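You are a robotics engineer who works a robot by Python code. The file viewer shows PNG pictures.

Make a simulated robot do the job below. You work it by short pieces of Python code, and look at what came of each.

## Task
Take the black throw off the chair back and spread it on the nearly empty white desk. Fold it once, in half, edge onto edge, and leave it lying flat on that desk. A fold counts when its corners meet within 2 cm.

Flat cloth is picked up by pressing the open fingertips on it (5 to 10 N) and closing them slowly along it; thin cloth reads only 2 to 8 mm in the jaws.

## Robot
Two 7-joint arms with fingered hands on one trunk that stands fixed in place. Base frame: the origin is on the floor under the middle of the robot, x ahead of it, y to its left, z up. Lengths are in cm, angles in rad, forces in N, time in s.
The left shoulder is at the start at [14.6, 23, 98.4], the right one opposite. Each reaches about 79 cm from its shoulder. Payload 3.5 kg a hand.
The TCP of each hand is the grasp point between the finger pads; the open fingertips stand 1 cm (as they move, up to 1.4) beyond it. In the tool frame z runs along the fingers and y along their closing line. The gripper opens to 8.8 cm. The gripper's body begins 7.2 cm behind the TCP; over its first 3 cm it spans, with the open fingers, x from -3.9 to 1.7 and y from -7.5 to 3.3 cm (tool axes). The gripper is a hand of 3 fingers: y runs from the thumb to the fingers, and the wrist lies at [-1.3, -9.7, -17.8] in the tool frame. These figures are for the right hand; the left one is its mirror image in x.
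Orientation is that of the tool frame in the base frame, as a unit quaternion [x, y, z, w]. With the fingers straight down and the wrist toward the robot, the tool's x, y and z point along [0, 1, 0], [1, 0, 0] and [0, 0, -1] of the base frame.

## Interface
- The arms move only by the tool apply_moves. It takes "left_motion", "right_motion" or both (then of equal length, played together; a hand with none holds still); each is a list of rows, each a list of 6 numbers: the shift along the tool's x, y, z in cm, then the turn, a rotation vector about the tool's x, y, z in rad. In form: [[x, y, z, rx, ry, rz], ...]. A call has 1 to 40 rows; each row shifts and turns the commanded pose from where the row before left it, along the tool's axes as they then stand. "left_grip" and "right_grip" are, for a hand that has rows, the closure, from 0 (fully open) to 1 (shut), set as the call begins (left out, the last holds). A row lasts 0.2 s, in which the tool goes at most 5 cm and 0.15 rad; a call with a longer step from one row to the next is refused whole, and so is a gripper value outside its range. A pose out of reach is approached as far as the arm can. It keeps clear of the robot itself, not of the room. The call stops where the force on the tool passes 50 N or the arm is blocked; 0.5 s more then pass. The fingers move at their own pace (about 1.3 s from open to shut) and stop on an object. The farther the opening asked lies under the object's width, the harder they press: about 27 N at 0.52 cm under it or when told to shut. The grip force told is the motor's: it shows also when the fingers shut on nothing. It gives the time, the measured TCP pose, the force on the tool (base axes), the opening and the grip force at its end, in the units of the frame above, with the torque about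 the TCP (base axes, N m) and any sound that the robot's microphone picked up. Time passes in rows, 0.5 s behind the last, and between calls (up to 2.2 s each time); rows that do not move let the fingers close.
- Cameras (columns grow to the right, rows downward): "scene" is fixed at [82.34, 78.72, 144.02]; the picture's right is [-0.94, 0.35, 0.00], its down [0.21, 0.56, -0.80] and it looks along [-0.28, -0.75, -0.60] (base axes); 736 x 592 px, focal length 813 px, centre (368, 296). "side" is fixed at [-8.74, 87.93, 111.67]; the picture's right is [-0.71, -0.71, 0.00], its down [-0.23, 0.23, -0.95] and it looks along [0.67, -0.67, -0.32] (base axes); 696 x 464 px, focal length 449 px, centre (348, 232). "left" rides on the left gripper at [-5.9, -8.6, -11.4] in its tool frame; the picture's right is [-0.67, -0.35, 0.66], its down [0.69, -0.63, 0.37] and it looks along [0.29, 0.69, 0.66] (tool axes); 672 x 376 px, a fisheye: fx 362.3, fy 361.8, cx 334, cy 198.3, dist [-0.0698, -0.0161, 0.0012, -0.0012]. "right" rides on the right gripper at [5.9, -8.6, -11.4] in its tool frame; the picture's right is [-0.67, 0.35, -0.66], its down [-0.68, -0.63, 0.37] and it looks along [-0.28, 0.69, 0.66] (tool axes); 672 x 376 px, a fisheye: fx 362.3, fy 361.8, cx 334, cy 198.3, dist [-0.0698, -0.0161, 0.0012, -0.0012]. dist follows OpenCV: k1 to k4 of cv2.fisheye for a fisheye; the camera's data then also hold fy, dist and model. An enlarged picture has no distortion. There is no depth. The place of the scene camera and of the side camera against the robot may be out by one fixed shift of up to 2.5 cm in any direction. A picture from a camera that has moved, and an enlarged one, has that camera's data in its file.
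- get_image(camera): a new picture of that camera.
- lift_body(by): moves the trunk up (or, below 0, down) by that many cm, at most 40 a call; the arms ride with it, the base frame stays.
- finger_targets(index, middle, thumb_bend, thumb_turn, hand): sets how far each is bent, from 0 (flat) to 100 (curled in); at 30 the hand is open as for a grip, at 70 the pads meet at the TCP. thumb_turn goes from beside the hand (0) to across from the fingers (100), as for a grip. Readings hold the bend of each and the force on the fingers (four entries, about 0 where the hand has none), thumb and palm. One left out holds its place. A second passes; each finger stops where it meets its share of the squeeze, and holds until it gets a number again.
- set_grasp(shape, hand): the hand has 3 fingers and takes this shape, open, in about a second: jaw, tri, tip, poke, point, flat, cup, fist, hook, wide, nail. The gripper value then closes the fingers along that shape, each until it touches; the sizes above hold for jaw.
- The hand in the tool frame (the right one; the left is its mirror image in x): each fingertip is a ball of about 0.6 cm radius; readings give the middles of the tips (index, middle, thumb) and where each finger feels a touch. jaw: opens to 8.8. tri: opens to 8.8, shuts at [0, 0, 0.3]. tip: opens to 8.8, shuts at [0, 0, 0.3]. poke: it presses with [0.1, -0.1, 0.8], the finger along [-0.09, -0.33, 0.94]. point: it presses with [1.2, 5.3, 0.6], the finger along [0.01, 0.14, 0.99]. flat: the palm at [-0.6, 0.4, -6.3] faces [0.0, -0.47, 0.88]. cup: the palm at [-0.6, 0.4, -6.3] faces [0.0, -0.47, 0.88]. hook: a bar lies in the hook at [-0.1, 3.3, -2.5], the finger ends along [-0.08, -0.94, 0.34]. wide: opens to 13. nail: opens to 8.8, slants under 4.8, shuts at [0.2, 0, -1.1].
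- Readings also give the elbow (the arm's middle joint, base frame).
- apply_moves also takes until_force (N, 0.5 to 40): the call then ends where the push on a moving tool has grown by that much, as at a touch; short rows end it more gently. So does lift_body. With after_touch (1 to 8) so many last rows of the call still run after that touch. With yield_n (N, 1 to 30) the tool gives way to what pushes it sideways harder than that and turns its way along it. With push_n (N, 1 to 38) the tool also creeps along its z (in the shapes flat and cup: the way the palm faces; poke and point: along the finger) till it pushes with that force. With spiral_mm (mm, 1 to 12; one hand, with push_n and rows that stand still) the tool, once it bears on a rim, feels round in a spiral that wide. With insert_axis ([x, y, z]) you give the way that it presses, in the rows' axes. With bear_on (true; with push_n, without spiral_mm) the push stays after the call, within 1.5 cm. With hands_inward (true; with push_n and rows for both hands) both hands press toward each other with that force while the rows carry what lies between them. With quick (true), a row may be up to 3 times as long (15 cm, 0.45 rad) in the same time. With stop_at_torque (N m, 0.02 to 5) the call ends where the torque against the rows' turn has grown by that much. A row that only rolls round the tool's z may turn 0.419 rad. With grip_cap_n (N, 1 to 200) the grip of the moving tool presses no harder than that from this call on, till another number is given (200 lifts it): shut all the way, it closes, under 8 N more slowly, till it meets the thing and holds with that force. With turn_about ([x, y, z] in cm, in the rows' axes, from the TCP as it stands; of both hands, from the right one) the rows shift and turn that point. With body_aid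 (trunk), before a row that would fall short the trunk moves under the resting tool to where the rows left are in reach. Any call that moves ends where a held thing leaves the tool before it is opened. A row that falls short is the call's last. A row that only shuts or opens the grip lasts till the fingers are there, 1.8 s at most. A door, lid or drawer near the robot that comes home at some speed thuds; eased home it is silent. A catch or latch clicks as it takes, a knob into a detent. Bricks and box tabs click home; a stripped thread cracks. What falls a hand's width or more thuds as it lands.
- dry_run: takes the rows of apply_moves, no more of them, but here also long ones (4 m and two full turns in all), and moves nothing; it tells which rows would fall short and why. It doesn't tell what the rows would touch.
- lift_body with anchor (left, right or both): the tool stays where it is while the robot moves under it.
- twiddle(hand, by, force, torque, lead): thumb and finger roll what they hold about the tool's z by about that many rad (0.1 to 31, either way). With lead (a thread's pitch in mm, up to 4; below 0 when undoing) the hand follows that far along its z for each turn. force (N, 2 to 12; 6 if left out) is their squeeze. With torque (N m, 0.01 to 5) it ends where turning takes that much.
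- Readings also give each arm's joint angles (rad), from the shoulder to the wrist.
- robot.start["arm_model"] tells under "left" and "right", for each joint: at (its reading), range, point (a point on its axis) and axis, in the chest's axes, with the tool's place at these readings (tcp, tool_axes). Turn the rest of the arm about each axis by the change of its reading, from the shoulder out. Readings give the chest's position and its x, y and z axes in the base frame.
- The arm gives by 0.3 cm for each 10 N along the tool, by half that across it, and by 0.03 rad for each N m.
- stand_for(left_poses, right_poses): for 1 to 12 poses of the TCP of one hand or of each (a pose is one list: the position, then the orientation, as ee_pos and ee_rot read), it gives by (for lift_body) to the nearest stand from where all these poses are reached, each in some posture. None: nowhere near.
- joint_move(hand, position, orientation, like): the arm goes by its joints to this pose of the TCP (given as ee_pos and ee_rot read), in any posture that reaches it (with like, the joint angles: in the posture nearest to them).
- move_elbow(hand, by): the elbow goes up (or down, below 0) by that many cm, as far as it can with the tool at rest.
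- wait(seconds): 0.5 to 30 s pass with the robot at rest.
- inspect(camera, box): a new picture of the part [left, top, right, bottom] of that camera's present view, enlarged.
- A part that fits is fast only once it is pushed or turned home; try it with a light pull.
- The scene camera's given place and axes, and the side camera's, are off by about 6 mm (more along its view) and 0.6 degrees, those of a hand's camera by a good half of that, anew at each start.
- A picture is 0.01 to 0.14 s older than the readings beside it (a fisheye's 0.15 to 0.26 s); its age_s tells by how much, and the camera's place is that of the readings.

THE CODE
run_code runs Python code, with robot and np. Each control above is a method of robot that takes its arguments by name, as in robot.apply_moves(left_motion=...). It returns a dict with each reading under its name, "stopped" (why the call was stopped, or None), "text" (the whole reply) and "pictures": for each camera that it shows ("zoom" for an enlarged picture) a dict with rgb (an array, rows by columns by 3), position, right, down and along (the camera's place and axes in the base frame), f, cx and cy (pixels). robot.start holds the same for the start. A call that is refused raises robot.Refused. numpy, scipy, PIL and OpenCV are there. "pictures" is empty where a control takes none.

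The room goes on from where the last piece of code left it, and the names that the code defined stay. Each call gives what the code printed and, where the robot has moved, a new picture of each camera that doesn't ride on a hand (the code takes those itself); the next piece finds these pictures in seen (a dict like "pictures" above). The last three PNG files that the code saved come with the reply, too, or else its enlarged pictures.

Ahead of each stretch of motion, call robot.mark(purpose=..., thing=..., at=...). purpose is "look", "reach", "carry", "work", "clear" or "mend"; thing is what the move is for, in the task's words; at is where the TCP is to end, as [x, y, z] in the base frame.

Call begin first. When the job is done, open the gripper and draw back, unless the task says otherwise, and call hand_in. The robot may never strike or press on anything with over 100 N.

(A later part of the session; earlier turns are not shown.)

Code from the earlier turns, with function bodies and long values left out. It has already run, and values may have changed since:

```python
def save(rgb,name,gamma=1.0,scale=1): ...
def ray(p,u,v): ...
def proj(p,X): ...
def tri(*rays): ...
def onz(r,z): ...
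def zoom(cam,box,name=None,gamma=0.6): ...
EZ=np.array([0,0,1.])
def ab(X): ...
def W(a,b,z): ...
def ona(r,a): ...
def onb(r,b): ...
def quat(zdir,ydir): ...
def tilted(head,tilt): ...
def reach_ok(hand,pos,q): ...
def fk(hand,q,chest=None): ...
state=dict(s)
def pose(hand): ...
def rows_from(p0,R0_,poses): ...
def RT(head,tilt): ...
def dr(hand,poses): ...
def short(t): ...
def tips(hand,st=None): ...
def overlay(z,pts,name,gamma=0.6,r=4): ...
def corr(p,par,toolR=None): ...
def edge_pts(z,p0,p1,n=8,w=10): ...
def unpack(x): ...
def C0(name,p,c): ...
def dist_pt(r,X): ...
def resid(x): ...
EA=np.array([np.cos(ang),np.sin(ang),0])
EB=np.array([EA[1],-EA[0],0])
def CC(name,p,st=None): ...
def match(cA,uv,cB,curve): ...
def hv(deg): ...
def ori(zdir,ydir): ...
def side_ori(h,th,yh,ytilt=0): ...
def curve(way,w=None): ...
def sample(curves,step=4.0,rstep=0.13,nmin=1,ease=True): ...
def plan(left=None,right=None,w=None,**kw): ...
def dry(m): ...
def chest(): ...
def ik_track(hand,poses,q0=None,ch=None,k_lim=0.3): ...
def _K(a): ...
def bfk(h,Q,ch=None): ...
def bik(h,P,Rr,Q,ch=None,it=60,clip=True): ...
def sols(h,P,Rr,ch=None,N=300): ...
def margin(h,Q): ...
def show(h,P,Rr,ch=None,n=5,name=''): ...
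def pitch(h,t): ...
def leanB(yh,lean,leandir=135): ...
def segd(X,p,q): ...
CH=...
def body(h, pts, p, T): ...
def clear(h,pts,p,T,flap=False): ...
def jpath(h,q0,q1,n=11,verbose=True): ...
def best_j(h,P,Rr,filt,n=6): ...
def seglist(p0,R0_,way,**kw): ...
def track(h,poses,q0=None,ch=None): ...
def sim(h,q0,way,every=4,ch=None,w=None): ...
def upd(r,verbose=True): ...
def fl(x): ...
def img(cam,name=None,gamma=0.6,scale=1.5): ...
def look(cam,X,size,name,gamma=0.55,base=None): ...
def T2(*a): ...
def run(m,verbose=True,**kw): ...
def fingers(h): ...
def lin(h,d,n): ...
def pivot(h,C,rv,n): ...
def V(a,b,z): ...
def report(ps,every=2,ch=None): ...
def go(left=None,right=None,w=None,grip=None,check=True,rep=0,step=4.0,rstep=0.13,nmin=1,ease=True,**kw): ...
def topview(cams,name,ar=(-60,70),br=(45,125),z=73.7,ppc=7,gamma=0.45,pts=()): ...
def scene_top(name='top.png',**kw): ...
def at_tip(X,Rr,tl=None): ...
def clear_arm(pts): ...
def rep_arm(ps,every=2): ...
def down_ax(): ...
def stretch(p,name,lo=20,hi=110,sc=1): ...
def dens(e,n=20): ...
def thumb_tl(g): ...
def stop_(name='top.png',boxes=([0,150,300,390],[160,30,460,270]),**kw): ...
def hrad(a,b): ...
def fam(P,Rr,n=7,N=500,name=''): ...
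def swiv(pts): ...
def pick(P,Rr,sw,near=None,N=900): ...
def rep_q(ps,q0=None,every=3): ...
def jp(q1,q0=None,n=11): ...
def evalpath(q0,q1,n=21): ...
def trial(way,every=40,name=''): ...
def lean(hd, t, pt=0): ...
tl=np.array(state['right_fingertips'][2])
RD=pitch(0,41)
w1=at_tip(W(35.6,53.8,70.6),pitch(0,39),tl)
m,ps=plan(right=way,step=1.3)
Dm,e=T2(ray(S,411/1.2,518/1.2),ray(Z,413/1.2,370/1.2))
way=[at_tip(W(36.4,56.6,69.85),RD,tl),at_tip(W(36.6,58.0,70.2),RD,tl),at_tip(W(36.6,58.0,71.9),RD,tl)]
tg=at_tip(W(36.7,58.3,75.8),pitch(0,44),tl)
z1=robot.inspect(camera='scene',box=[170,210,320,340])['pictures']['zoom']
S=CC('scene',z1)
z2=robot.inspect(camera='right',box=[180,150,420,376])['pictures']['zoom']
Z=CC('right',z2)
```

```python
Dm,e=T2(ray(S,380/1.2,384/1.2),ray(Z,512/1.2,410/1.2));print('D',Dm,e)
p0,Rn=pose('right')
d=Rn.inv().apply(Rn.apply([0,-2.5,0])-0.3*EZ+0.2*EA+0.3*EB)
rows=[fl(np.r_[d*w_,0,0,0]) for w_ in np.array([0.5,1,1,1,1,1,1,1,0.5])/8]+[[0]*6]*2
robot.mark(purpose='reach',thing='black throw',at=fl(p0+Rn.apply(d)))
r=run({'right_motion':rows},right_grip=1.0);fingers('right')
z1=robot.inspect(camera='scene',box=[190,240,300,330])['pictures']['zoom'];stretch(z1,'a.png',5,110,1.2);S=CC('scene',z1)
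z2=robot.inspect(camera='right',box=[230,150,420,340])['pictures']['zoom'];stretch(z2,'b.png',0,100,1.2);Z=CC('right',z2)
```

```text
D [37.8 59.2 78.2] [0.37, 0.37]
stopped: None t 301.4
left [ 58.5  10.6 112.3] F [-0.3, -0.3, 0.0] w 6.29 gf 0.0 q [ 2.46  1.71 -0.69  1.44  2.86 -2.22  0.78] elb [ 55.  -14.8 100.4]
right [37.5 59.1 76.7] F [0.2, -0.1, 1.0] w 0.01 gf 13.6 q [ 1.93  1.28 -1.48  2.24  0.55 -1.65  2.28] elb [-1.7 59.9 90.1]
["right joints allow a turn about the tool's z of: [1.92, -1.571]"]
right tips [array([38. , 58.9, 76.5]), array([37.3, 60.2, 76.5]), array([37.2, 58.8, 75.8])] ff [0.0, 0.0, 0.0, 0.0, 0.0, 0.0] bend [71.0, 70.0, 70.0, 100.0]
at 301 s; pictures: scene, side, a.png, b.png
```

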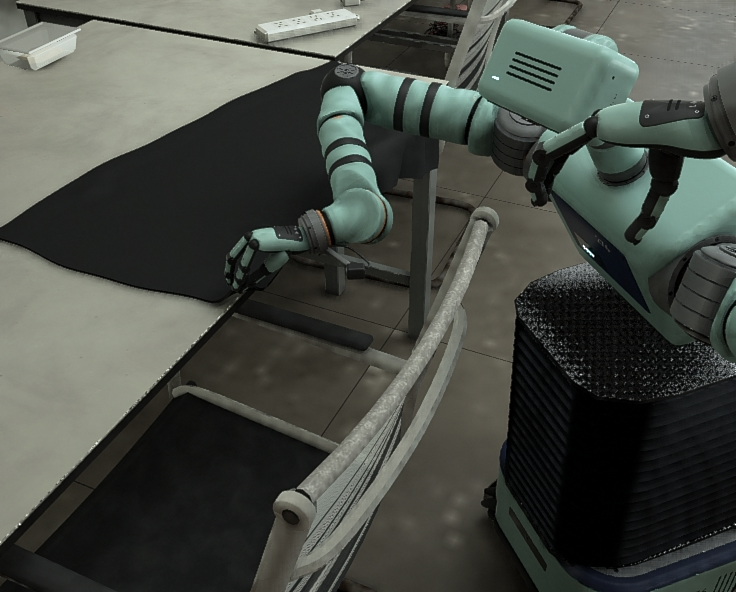

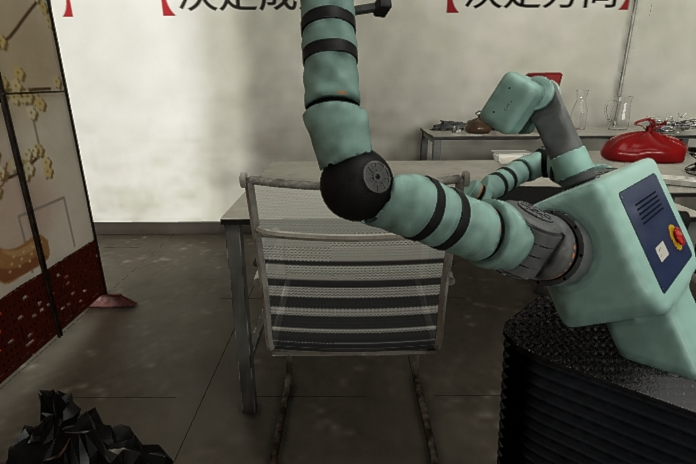

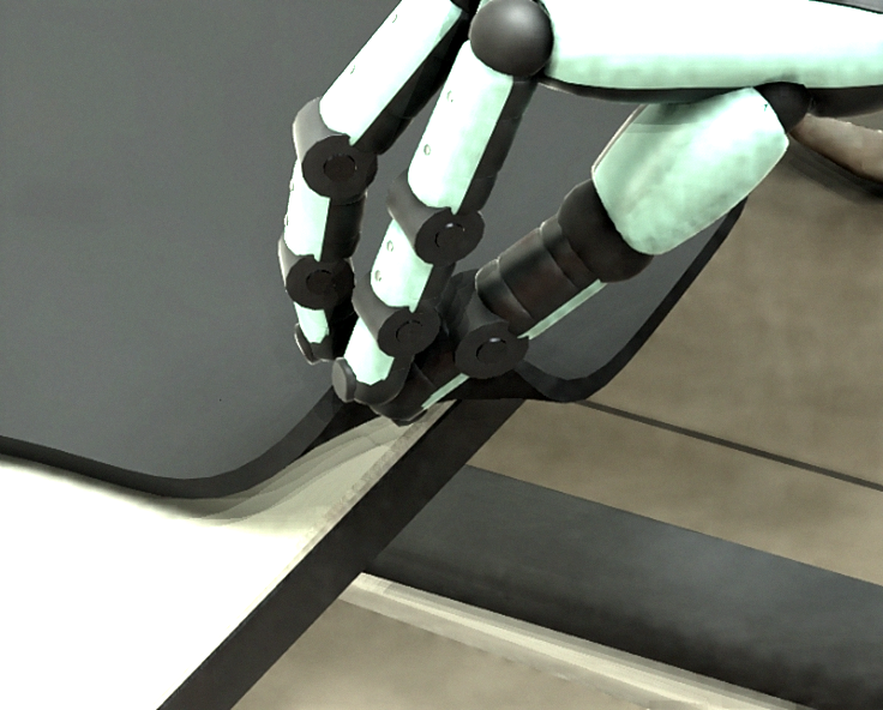

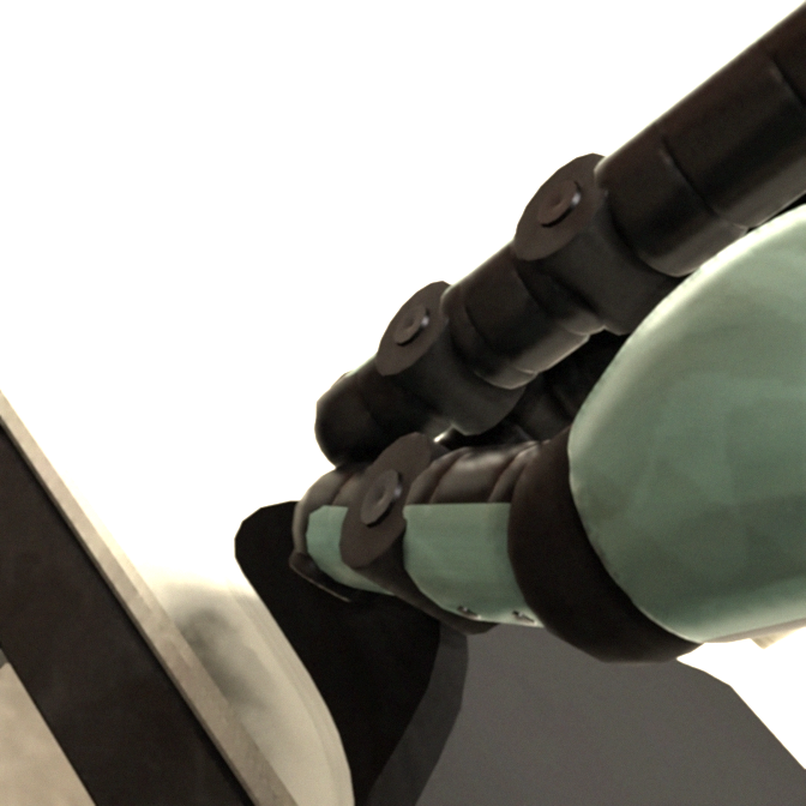

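```python
z1=robot.inspect(camera='scene',box=[218,265,278,313])['pictures']['zoom'];stretch(z1,'a.png',0,60,1.2);S=CC('scene',z1)
z2=robot.inspect(camera='right',box=[275,215,385,325])['pictures']['zoom'];stretch(z2,'b.png',0,45,1.2);Z=CC('right',z2)
zl=look('left',W(37,59,76),60,'left.png',0.45)
```

```text
at 301 s; pictures: a.png, b.png, left.png
```

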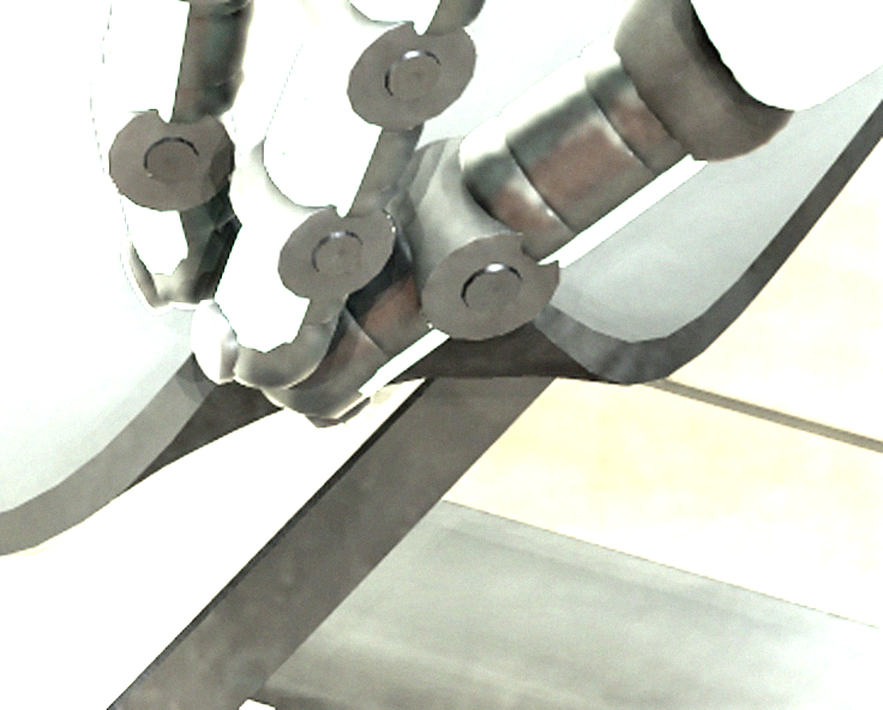

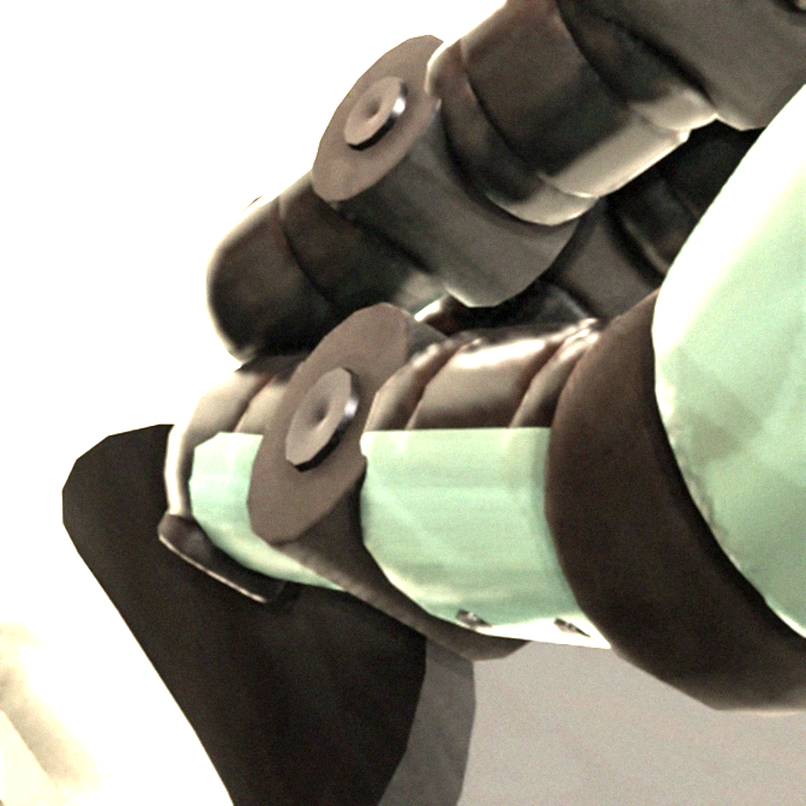

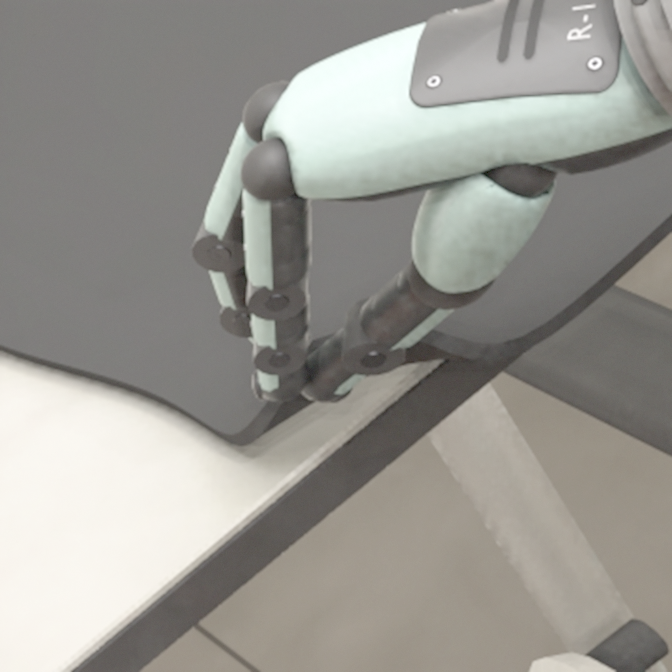

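```python
RD=pitch(-12,42)
p0,Rn=pose('right')
w0=(p0-1.5*EB-0.5*EA+0.3*EZ,Rn)
w1=at_tip(W(34.0,54.0,72.5),pitch(-8,42),tl);w2=at_tip(W(33.6,54.2,69.9),RD,tl)
robot.mark(purpose='mend',thing='black throw',at=fl(w2[0]))
m,ps=plan(right=[w0,w1,w2],w=[4.,3.,3.],step=1.2);rep_q(ps,every=4)
print([clear('right',t[1],p[0],p[1].as_matrix()) for t,p in list(zip(track('right',ps['right']),ps['right']))[-1:]])
tq=track('right',ps['right'])[-1];C_,r_=body('right',tq[1],ps['right'][-1][0],ps['right'][-1][1].as_matrix());print((np.min([segd(C_,a,b)-1.5 for a,b in CH],0)-r_).round(1))
```

```text
3 [37.2 57.8 77. ] el [-1. 60. 90.] sw79 [ 1.93  1.25 -1.48  2.26  0.58 -1.71  2.3 ] e0.0 desk 9.4 chair 6.4
7 [35.4 56.1 74.9] el [ 2. 60. 87.] sw83 [ 1.85  1.14 -1.43  2.3   0.8  -2.12  2.51] e0.0 desk 7.7 chair 4.0
10 [35.  56.4 72.8] el [ 2. 60. 85.] sw84 [ 1.8   1.1  -1.44  2.27  0.81 -2.21  2.59] e0.0 desk 6.0 chair 2.0
[{'chair': np.float64(2.0), 'ci': 17, 'desk': np.float64(1.4), 'di': 16, 'flap': np.float64(14.5)}]
[28.6 29.6 29.1 28.1 27.1 23.  19.  15.1 11.5  7.4  7.6  5.9  6.7  8.9  4.5 10.1  9.3  2. ]
at 301 s; pictures: none, as the robot has not moved
```

```python
r=go(right=[w0,w1,w2],w=[4.,3.,3.],step=1.2,grip=0.3,until_force=5);fingers('right')
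z1=robot.inspect(camera='scene',box=[190,235,320,345])['pictures']['zoom'];stretch(z1,'a.png',5,110,1.2);S=CC('scene',z1)
z2=robot.inspect(camera='right',box=[180,150,420,376])['pictures']['zoom'];save(z2['rgb'],'b.png',0.5,1.2);Z=CC('right',z2)
```

```text
stopped: None t 304.9
left [ 58.4  10.6 112.3] F [0.7, 0.3, 0.0] w 6.29 gf 0.0 q [ 2.46  1.71 -0.69  1.44  2.87 -2.22  0.78] elb [ 55.2 -14.6 100.3]
right [34.9 56.5 72.9] F [0.7, 1.2, -0.8] w 6.15 gf 0.1 q [ 1.8   1.11 -1.44  2.3   0.82 -2.23  2.6 ] elb [ 1.9 59.6 85.5]
["right joints allow a turn about the tool's z of: [1.745, -1.745]"]
right tips [array([36.9, 58.6, 75. ]), array([35.7, 59.3, 75.2]), array([33.4, 54.2, 70.2])] ff [0.1, 0.1, 0.1, 0.0, 0.0, 0.1] bend [42.0, 42.0, 43.0, 99.0]
at 305 s; pictures: scene, side, a.png, b.png
```

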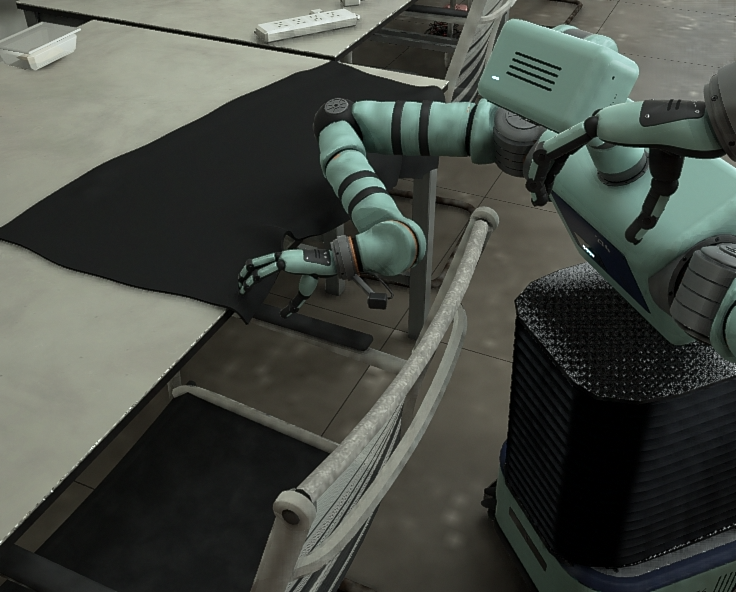

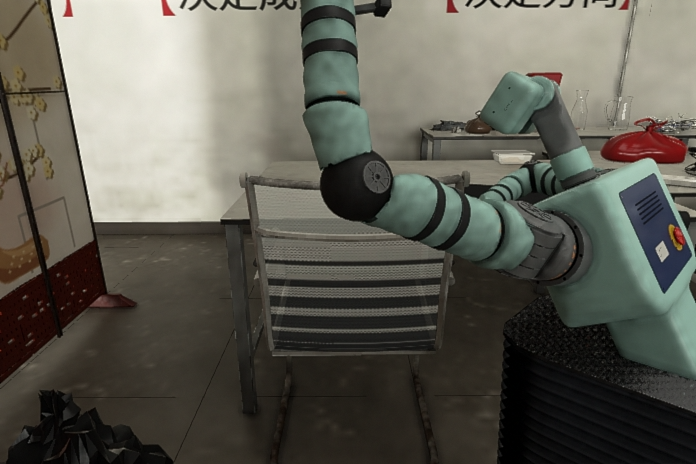

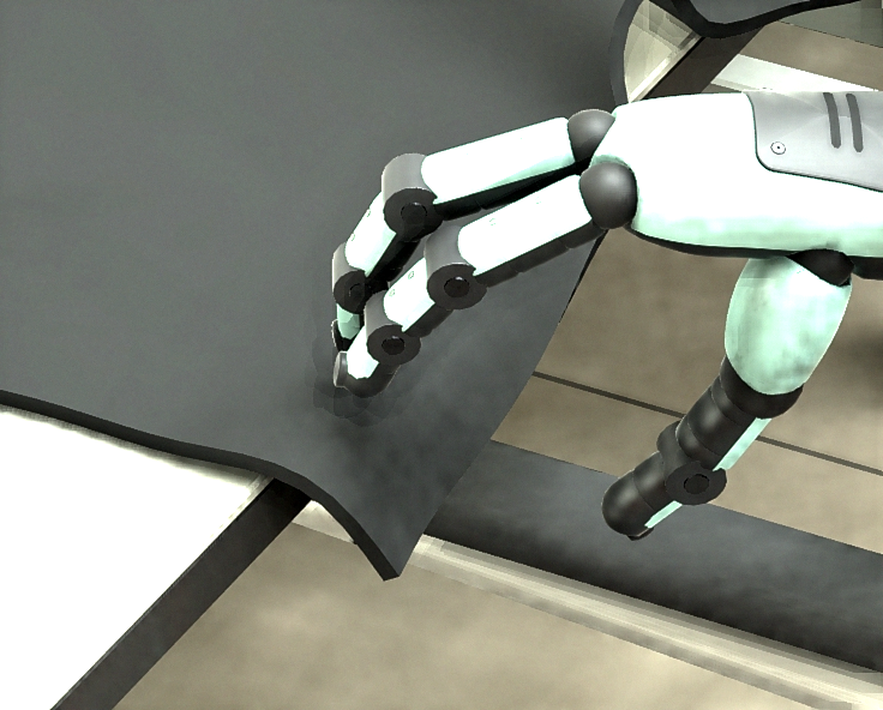

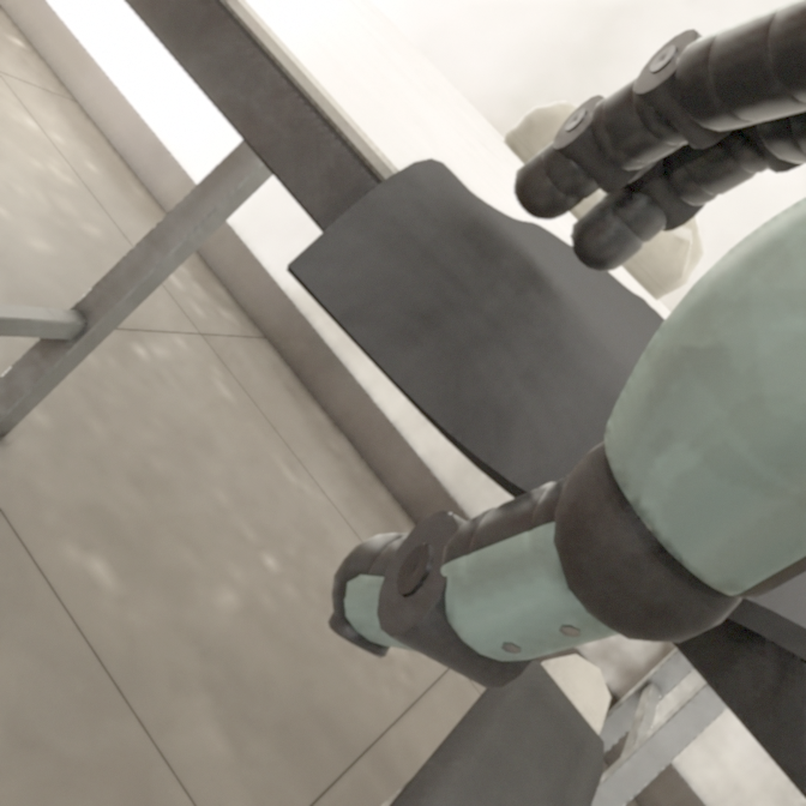

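```python
Dm,e=T2(ray(S,399/1.2,575/1.2),ray(Z,290/1.2,264/1.2));print('D',Dm,e)
eS=dens(np.array([(399,575),(425,530),(460,485),(493,440),(533,372),(570,300)],float)/1.2)
E=[]
for p in np.array([(340,320),(400,385),(460,442),(520,488)])/1.2:
    r2=ray(Z,*p);res=[(tri(ray(S,*q),r2),q) for q in eS];errs=np.array([np.max(x[0][1]) for x in res]);j=errs.argmin()
    E.append(ab(res[j][0][0]));print(E[-1],errs[j].round(2))
```

```text
D [38.7 56.9 71.2] [0.09, 0.09]
[37.5 57.3 71.1] 0.0
[36.1 57.5 71.1] 0.01
[34.7 57.5 71.2] 0.01
[33.6 57.5 71.5] 0.01
at 305 s; pictures: none, as the robot has not moved
```

```python
tl=np.array(state['right_fingertips'][2])
way=[at_tip(W(34.3,56.6,69.5),RD,tl),at_tip(W(34.9,58.2,69.6),RD,tl),at_tip(W(34.9,57.3,72.0),RD,tl),at_tip(W(35.0,57.8,74.6),RD,tl),at_tip(W(35.2,58.6,75.4),RD,tl)]
robot.mark(purpose='reach',thing='black throw',at=fl(way[-1][0]))
r=go(right=way,w=[2.,2.5,3.,2.5,1.5],step=0.9,ease=False,until_force=5);fingers('right')
z1=robot.inspect(camera='scene',box=[190,225,320,335])['pictures']['zoom'];stretch(z1,'a.png',5,110,1.2);S=CC('scene',z1)
z2=robot.inspect(camera='right',box=[180,150,420,376])['pictures']['zoom'];save(z2['rgb'],'b.png',0.5,1.2);Z=CC('right',z2)
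```

```text
stopped: None t 310.2
left [ 58.5  10.6 112.3] F [0.1, 0.6, 0.4] w 6.29 gf 0.0 q [ 2.48  1.71 -0.69  1.43  2.87 -2.23  0.78] elb [ 54.9 -14.6 100.2]
right [36.7 60.7 78. ] F [0.2, -1.2, 0.0] w 6.15 gf 0.2 q [ 1.96  1.21 -1.43  2.2   0.82 -1.96  2.4 ] elb [ 0.4 59.8 90. ]
["right joints allow a turn about the tool's z of: [0.524, -1.396]"]
right tips [array([38.7, 62.9, 80.1]), array([37.5, 63.6, 80.3]), array([35.2, 58.4, 75.3])] ff [0.0, 0.0, 0.1, 0.0, 0.0, 0.0] bend [42.0, 42.0, 43.0, 99.0]
at 310 s; pictures: scene, side, a.png, b.png
```

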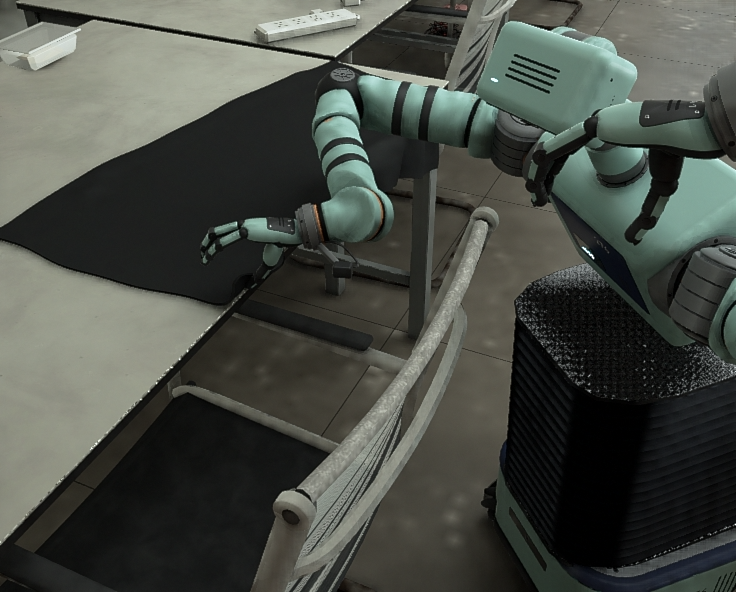

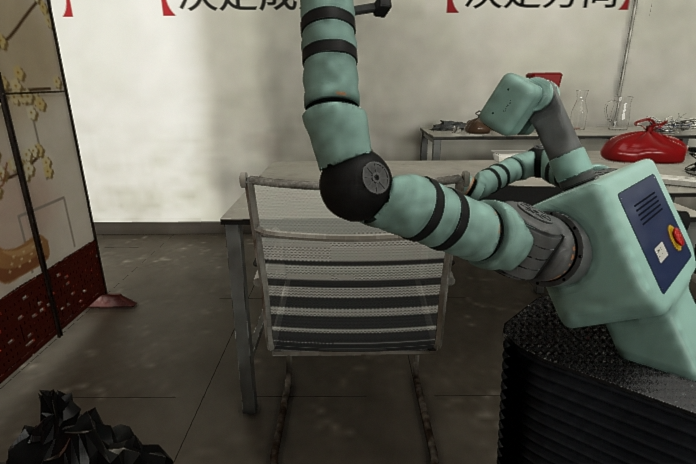

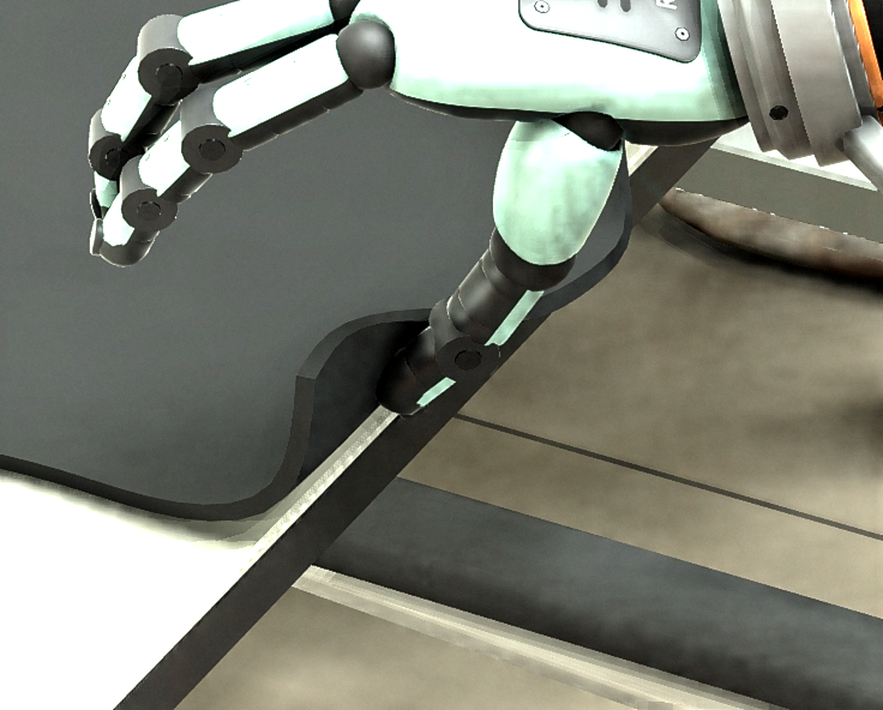

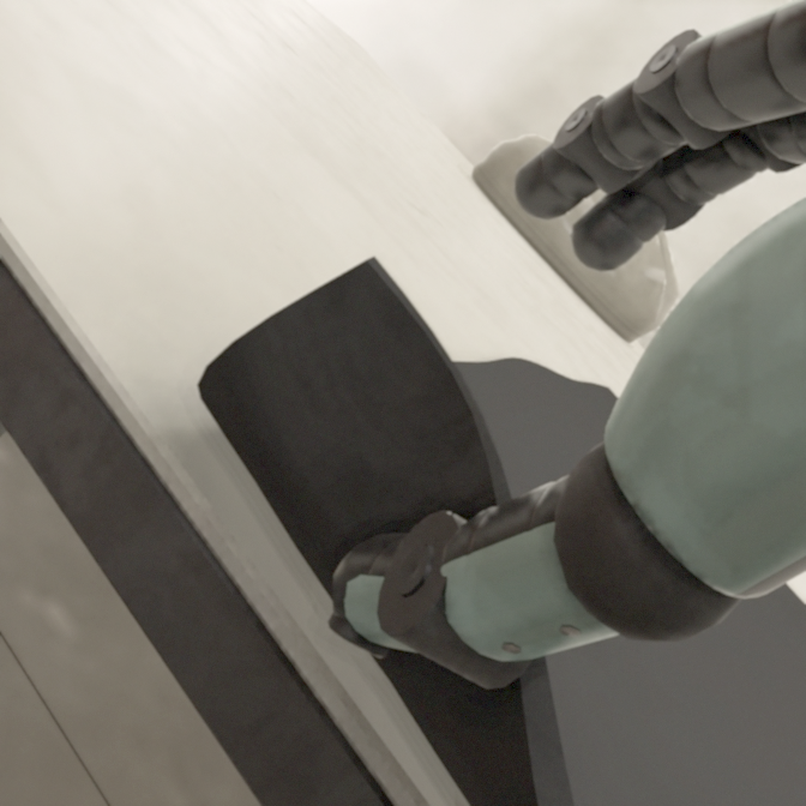

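```python
Rg=pitch(-13,33)
tg=at_tip(W(35.4,58.9,75.0),Rg,np.array([0,-0.7,0.3]))
robot.mark(purpose='reach',thing='black throw',at=fl(tg[0]))
m,ps=plan(right=[tg],nmin=9)
r=run({'right_motion':m['right_motion']+[[0]*6]*3},right_grip=1.0);fingers('right')
z1=robot.inspect(camera='scene',box=[205,245,295,320])['pictures']['zoom'];stretch(z1,'a.png',0,80,1.2);S=CC('scene',z1)
z2=robot.inspect(camera='right',box=[230,150,420,340])['pictures']['zoom'];stretch(z2,'b.png',0,80,1.2);Z=CC('right',z2)
```

```text
stopped: None t 313.0
left [ 58.5  10.6 112.3] F [0.5, 0.2, 1.0] w 6.29 gf 0.1 q [ 2.48  1.71 -0.69  1.43  2.87 -2.23  0.78] elb [ 54.9 -14.6 100.2]
right [35.5 59.5 75.5] F [0.3, 0.2, 0.6] w 0.02 gf 26.6 q [ 1.96  1.21 -1.4   2.21  1.02 -1.98  2.4 ] elb [ 0.6 59.8 90.1]
["right joints allow a turn about the tool's z of: [0.349, -1.396]"]
right tips [array([36.2, 59.6, 75.4]), array([34.8, 60.3, 75.3]), array([35.1, 59. , 74.8])] ff [0.0, 0.0, 0.0, 0.1, 0.0, 0.0] bend [69.0, 70.0, 70.0, 100.0]
at 313 s; pictures: scene, side, a.png, b.png
```

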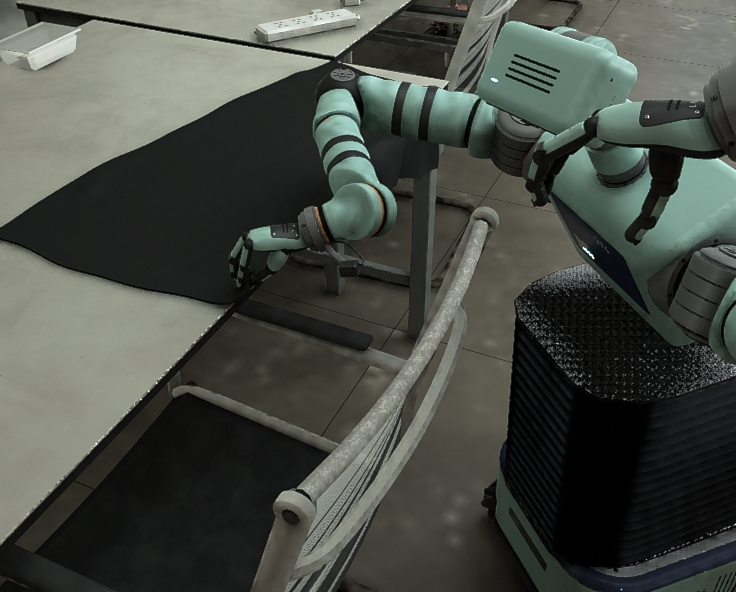

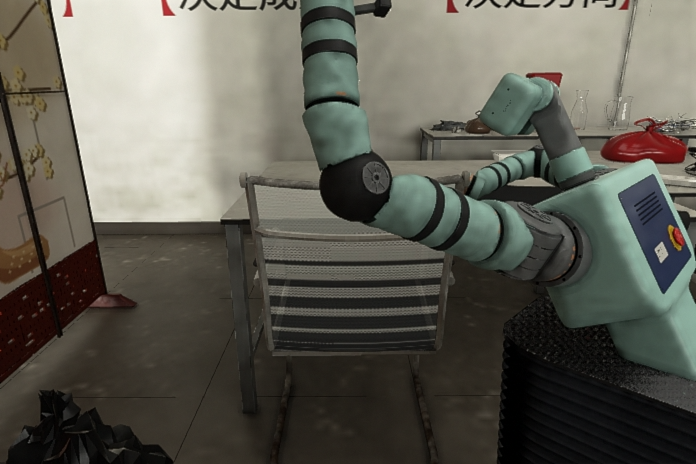

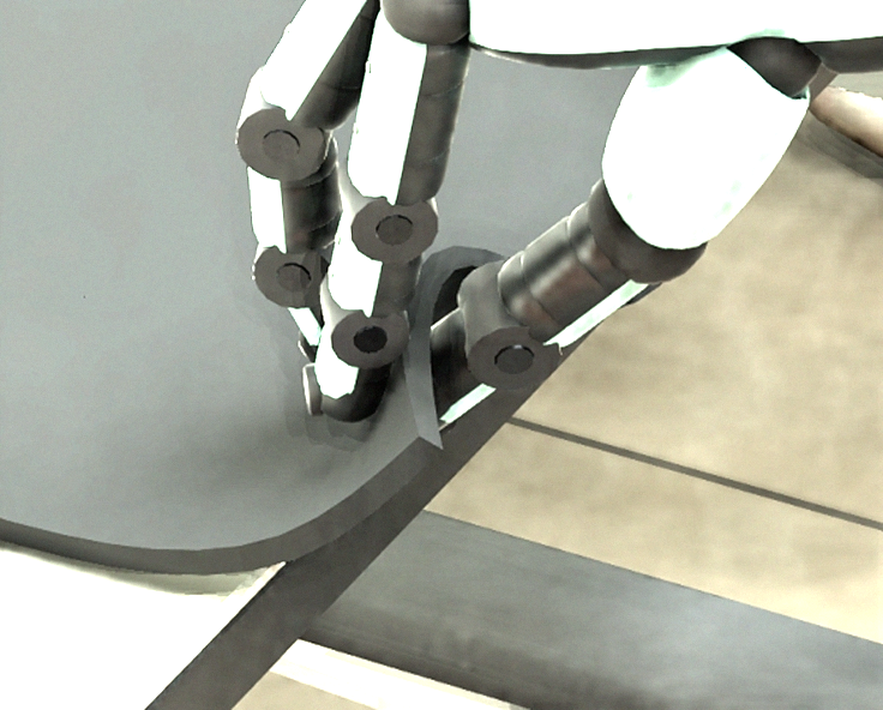

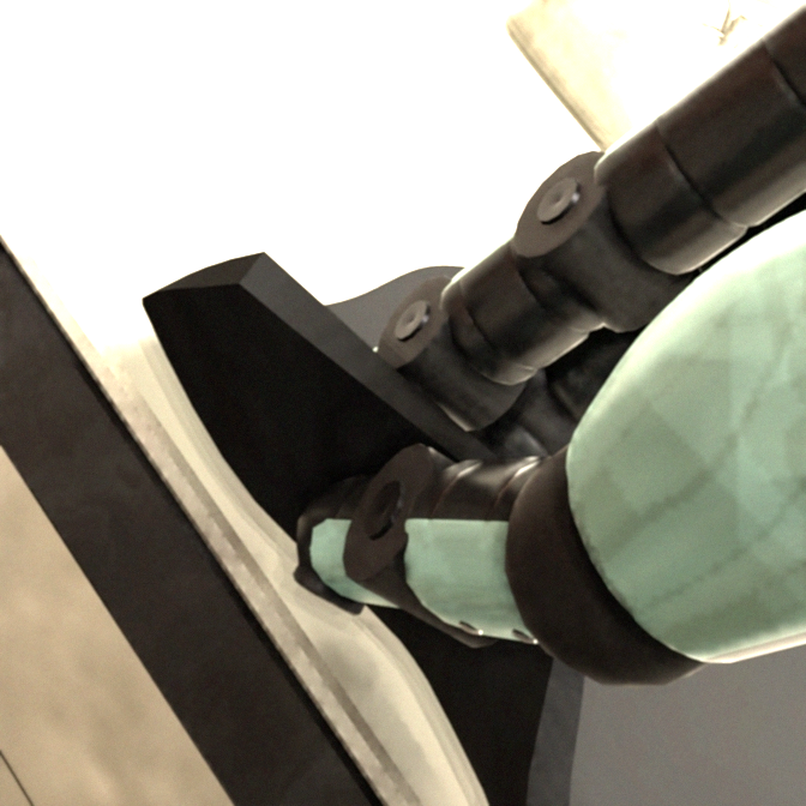

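```python
print('D tip',T2(ray(S,422/1.2,436/1.2),ray(Z,264/1.2,253/1.2)))
way=[(W(39,54,78.5),pitch(2,24)),(W(41,45.5,81),pitch(22,8))]
m,ps=plan(right=way,step=1.3);rep_q(ps,every=3);dry(m)
tq=track('right',ps['right'])[-1];C_,r_=body('right',tq[1],ps['right'][-1][0],ps['right'][-1][1].as_matrix());print((np.min([segd(C_,a,b)-1.5 for a,b in CH],0)-r_).round(1))
```

```text
D tip (array([37.8, 57.1, 76.5]), [0.02, 0.02])
2 [37.1 57.3 76.9] el [ 1. 60. 91.] sw82 [ 2.    1.19 -1.37  2.19  1.05 -1.84  2.26] e0.0 desk 11.6 chair 7.1
5 [38.8 54.3 78.4] el [ 2. 59. 92.] sw83 [ 2.05  1.18 -1.33  2.17  1.14 -1.7   2.08] e0.0 desk 13.1 chair 9.2
8 [40.2 51.1 79.6] el [ 3. 59. 93.] sw84 [ 2.11  1.14 -1.3   2.12  1.29 -1.6   1.9 ] e0.0 desk 14.4 chair 7.9
11 [40.8 47.9 80.5] el [ 5. 58. 94.] sw84 [ 2.16  1.1  -1.27  2.07  1.45 -1.55  1.74] e0.0 desk 15.4 chair 6.7
14 [41.  45.5 81. ] el [ 6. 58. 95.] sw85 [ 2.19  1.07 -1.25  2.04  1.57 -1.52  1.63] e0.0 desk 15.9 chair 5.7
15 rows: ['every row is in reach']
[27.5 28.2 29.6 31.3 31.2 28.7 23.8 18.8 14.1  9.9 11.8  5.7 13.4 16.3 12.4 19.1 19.  12.1]
at 313 s; pictures: scene, side
```

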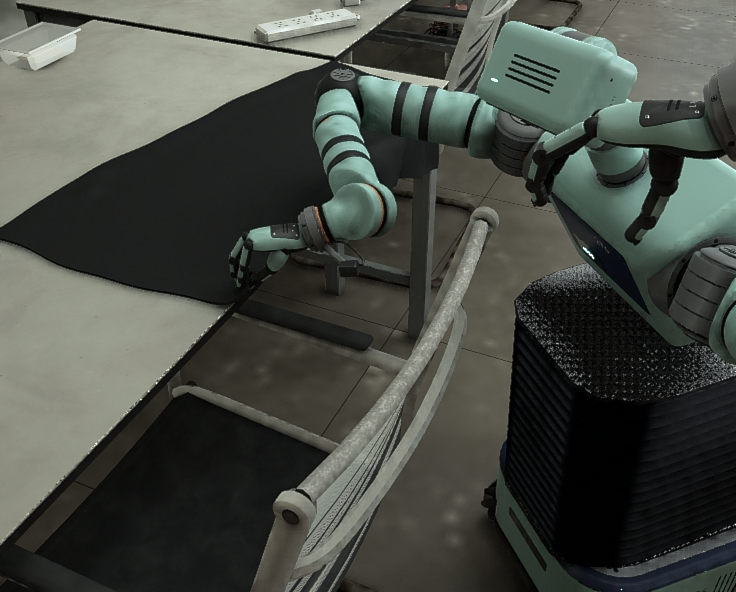

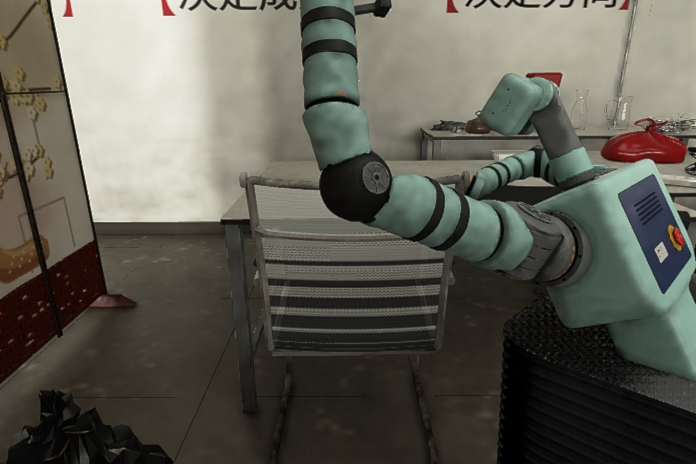

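```python
way=[(W(39.3,54,78.5),pitch(6,24)),(W(41.5,46,81),pitch(32,8))]
m,ps=plan(right=way,step=1.3);rep_q(ps,every=5)
robot.mark(purpose='work',thing='black throw',at=fl(way[-1][0]))
r=go(right=way,step=1.3)
cs=stop_()
z1=robot.inspect(camera='scene',box=[0,40,460,400])['pictures']['zoom'];stretch(z1,'a.png',5,70,1.4)
```

```text
4 [38.5 55.4 77.9] el [ 1. 60. 92.] sw83 [ 2.03  1.2  -1.35  2.18  1.07 -1.66  2.08] e0.0 desk 12.7 chair 8.6
9 [40.9 50.2 79.9] el [ 3. 59. 94.] sw84 [ 2.13  1.17 -1.3   2.09  1.31 -1.4   1.65] e0.0 desk 14.7 chair 8.3
14 [41.5 46.  81. ] el [ 4. 58. 95.] sw85 [ 2.18  1.11 -1.26  2.    1.58 -1.32  1.33] e0.0 desk 15.8 chair 7.3
stopped: None t 316.9
left [ 58.5  10.6 112.2] F [-0.5, 0.1, 0.4] w 6.29 gf 0.0 q [ 2.47  1.71 -0.69  1.44  2.87 -2.22  0.78] elb [ 54.8 -14.6 100.2]
right [41.6 46.  81.1] F [0.4, -0.4, -0.5] w 0.02 gf 26.6 q [ 2.2   1.12 -1.27  2.    1.59 -1.32  1.34] elb [ 4.1 58.2 95.4]
["right joints allow a turn about the tool's z of: [1.92, -1.92]"]
at 317 s; pictures: scene, side, top.png, a.png
```

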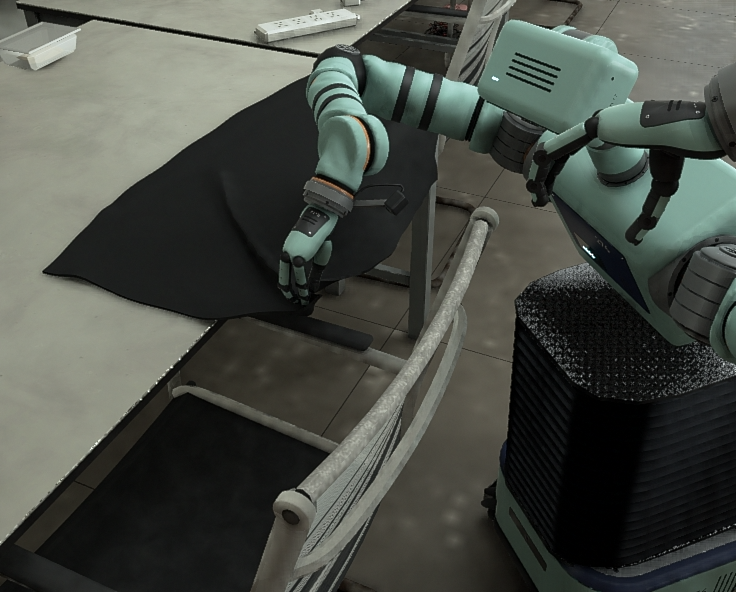

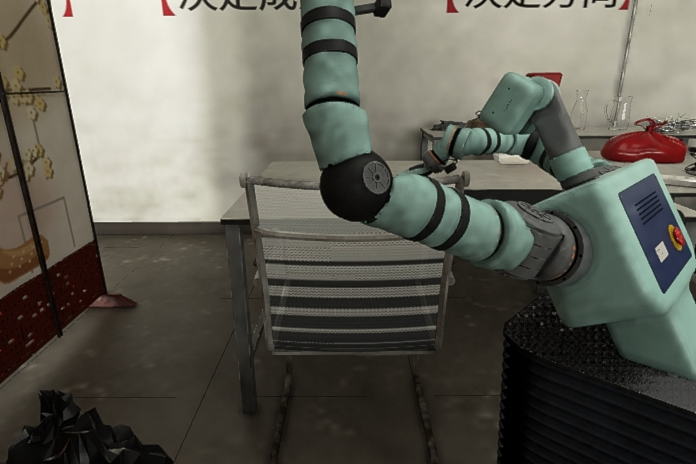

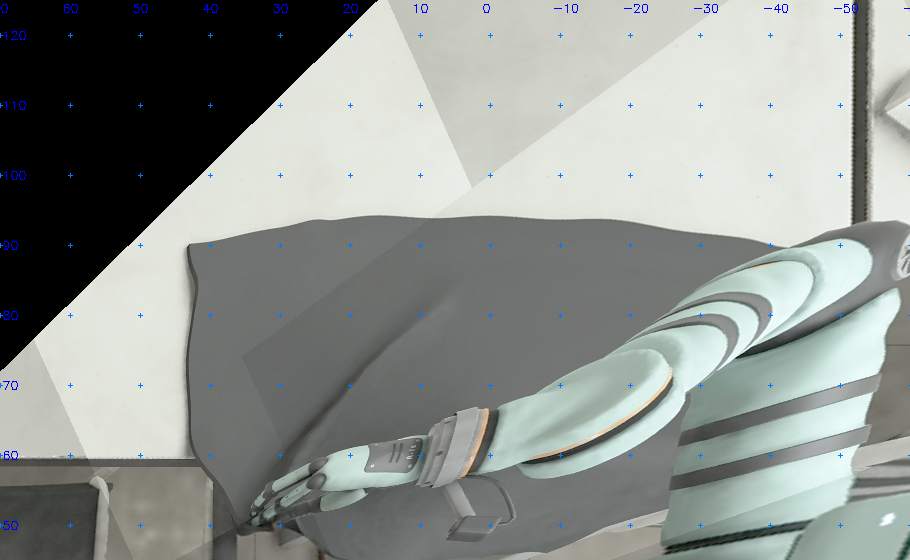

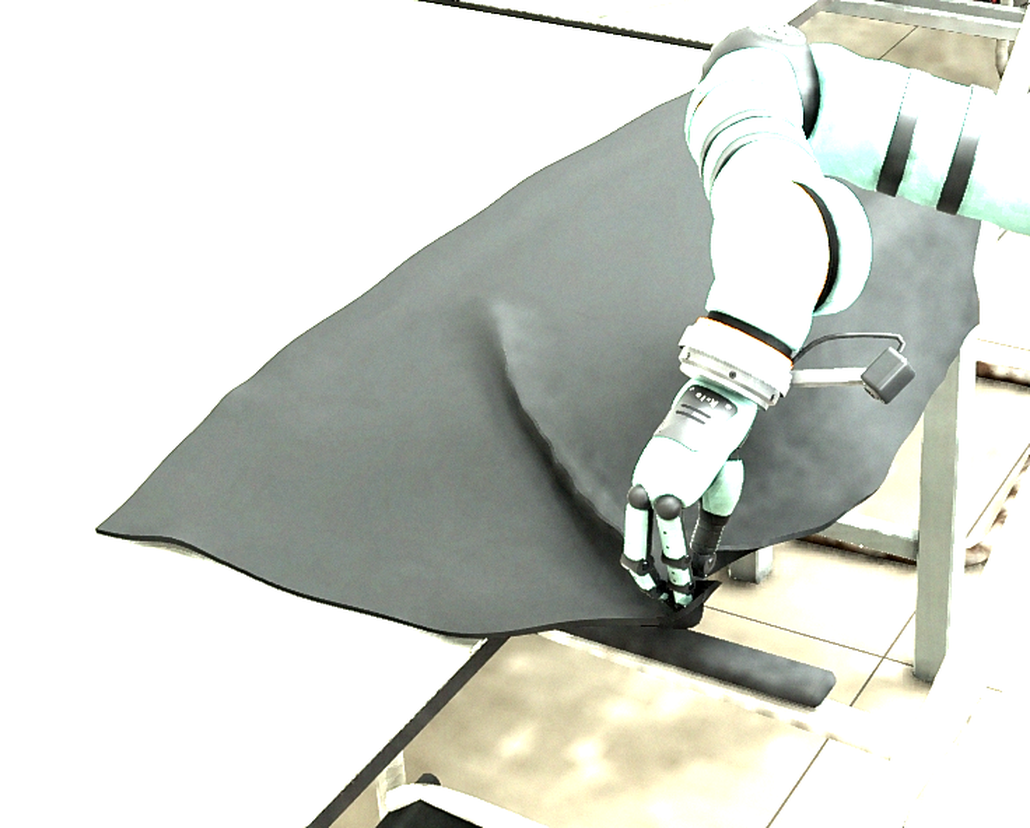

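```python
way=[(W(41.3,54,87),pitch(22,14)),(W(40.7,68,89.5),pitch(6,22)),(W(40.3,80,85),pitch(-5,29)),(W(40,86.5,79),pitch(-9,33))]
robot.mark(purpose='work',thing='black throw',at=fl(way[-1][0]))
m,ps=plan(right=way,step=2.3);rep_q(ps,every=4)
r=go(right=way,step=2.3)
cs=stop_()
z1=robot.inspect(camera='scene',box=[0,40,460,400])['pictures']['zoom'];stretch(z1,'a.png',5,70,1.4)
zw=robot.inspect(camera='right',box=[0,330,560,376])['pictures']['zoom'];stretch(zw,'b.png',5,70,1.3)
```

```text
3 [41.4 50.4 85.1] el [ 2. 58. 96.] sw86 [ 2.23  1.17 -1.25  1.92  1.61 -1.33  1.31] e0.0 desk 16.9 chair 11.5
7 [41.2 57.1 87.9] el [ 1. 59. 96.] sw87 [ 2.22  1.24 -1.23  1.82  1.56 -1.32  1.29] e0.0 desk 17.0 chair 17.1
11 [40.8 65.7 89.4] el [-0. 59. 96.] sw89 [ 2.19  1.26 -1.23  1.66  1.45 -1.27  1.25] e0.0 desk 16.4 chair 20.3
15 [40.5 74.1 88. ] el [ 0. 59. 94.] sw90 [ 2.12  1.25 -1.24  1.48  1.26 -1.13  1.22] e0.0 desk 15.0 chair 19.0
19 [40.3 81.1 84.3] el [ 1. 60. 92.] sw89 [ 2.02  1.2  -1.26  1.29  1.05 -0.96  1.25] e0.0 desk 12.8 chair 17.6
23 [40.  85.7 80. ] el [ 3. 60. 89.] sw88 [ 1.94  1.13 -1.27  1.12  0.88 -0.79  1.27] e0.0 desk 10.3 chair 16.6
24 [40.  86.5 79. ] el [ 3. 60. 89.] sw87 [ 1.92  1.11 -1.27  1.08  0.84 -0.75  1.28] e0.0 desk 9.6 chair 15.7
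stopped: None t 322.6
left [ 58.4  10.6 112.3] F [0.9, -0.3, 0.5] w 6.29 gf 0.1 q [ 2.47  1.71 -0.69  1.44  2.87 -2.22  0.78] elb [ 54.8 -14.6 100.2]
right [39.8 86.5 79. ] F [-1.4, 0.4, -1.2] w 0.02 gf 27.1 q [ 1.92  1.14 -1.26  1.13  0.82 -0.77  1.32] elb [ 2.4 59.5 89. ]
["right joints allow a turn about the tool's z of: [1.222, -0.175]"]
at 324 s; pictures: scene, side, top.png, a.png, b.png
```

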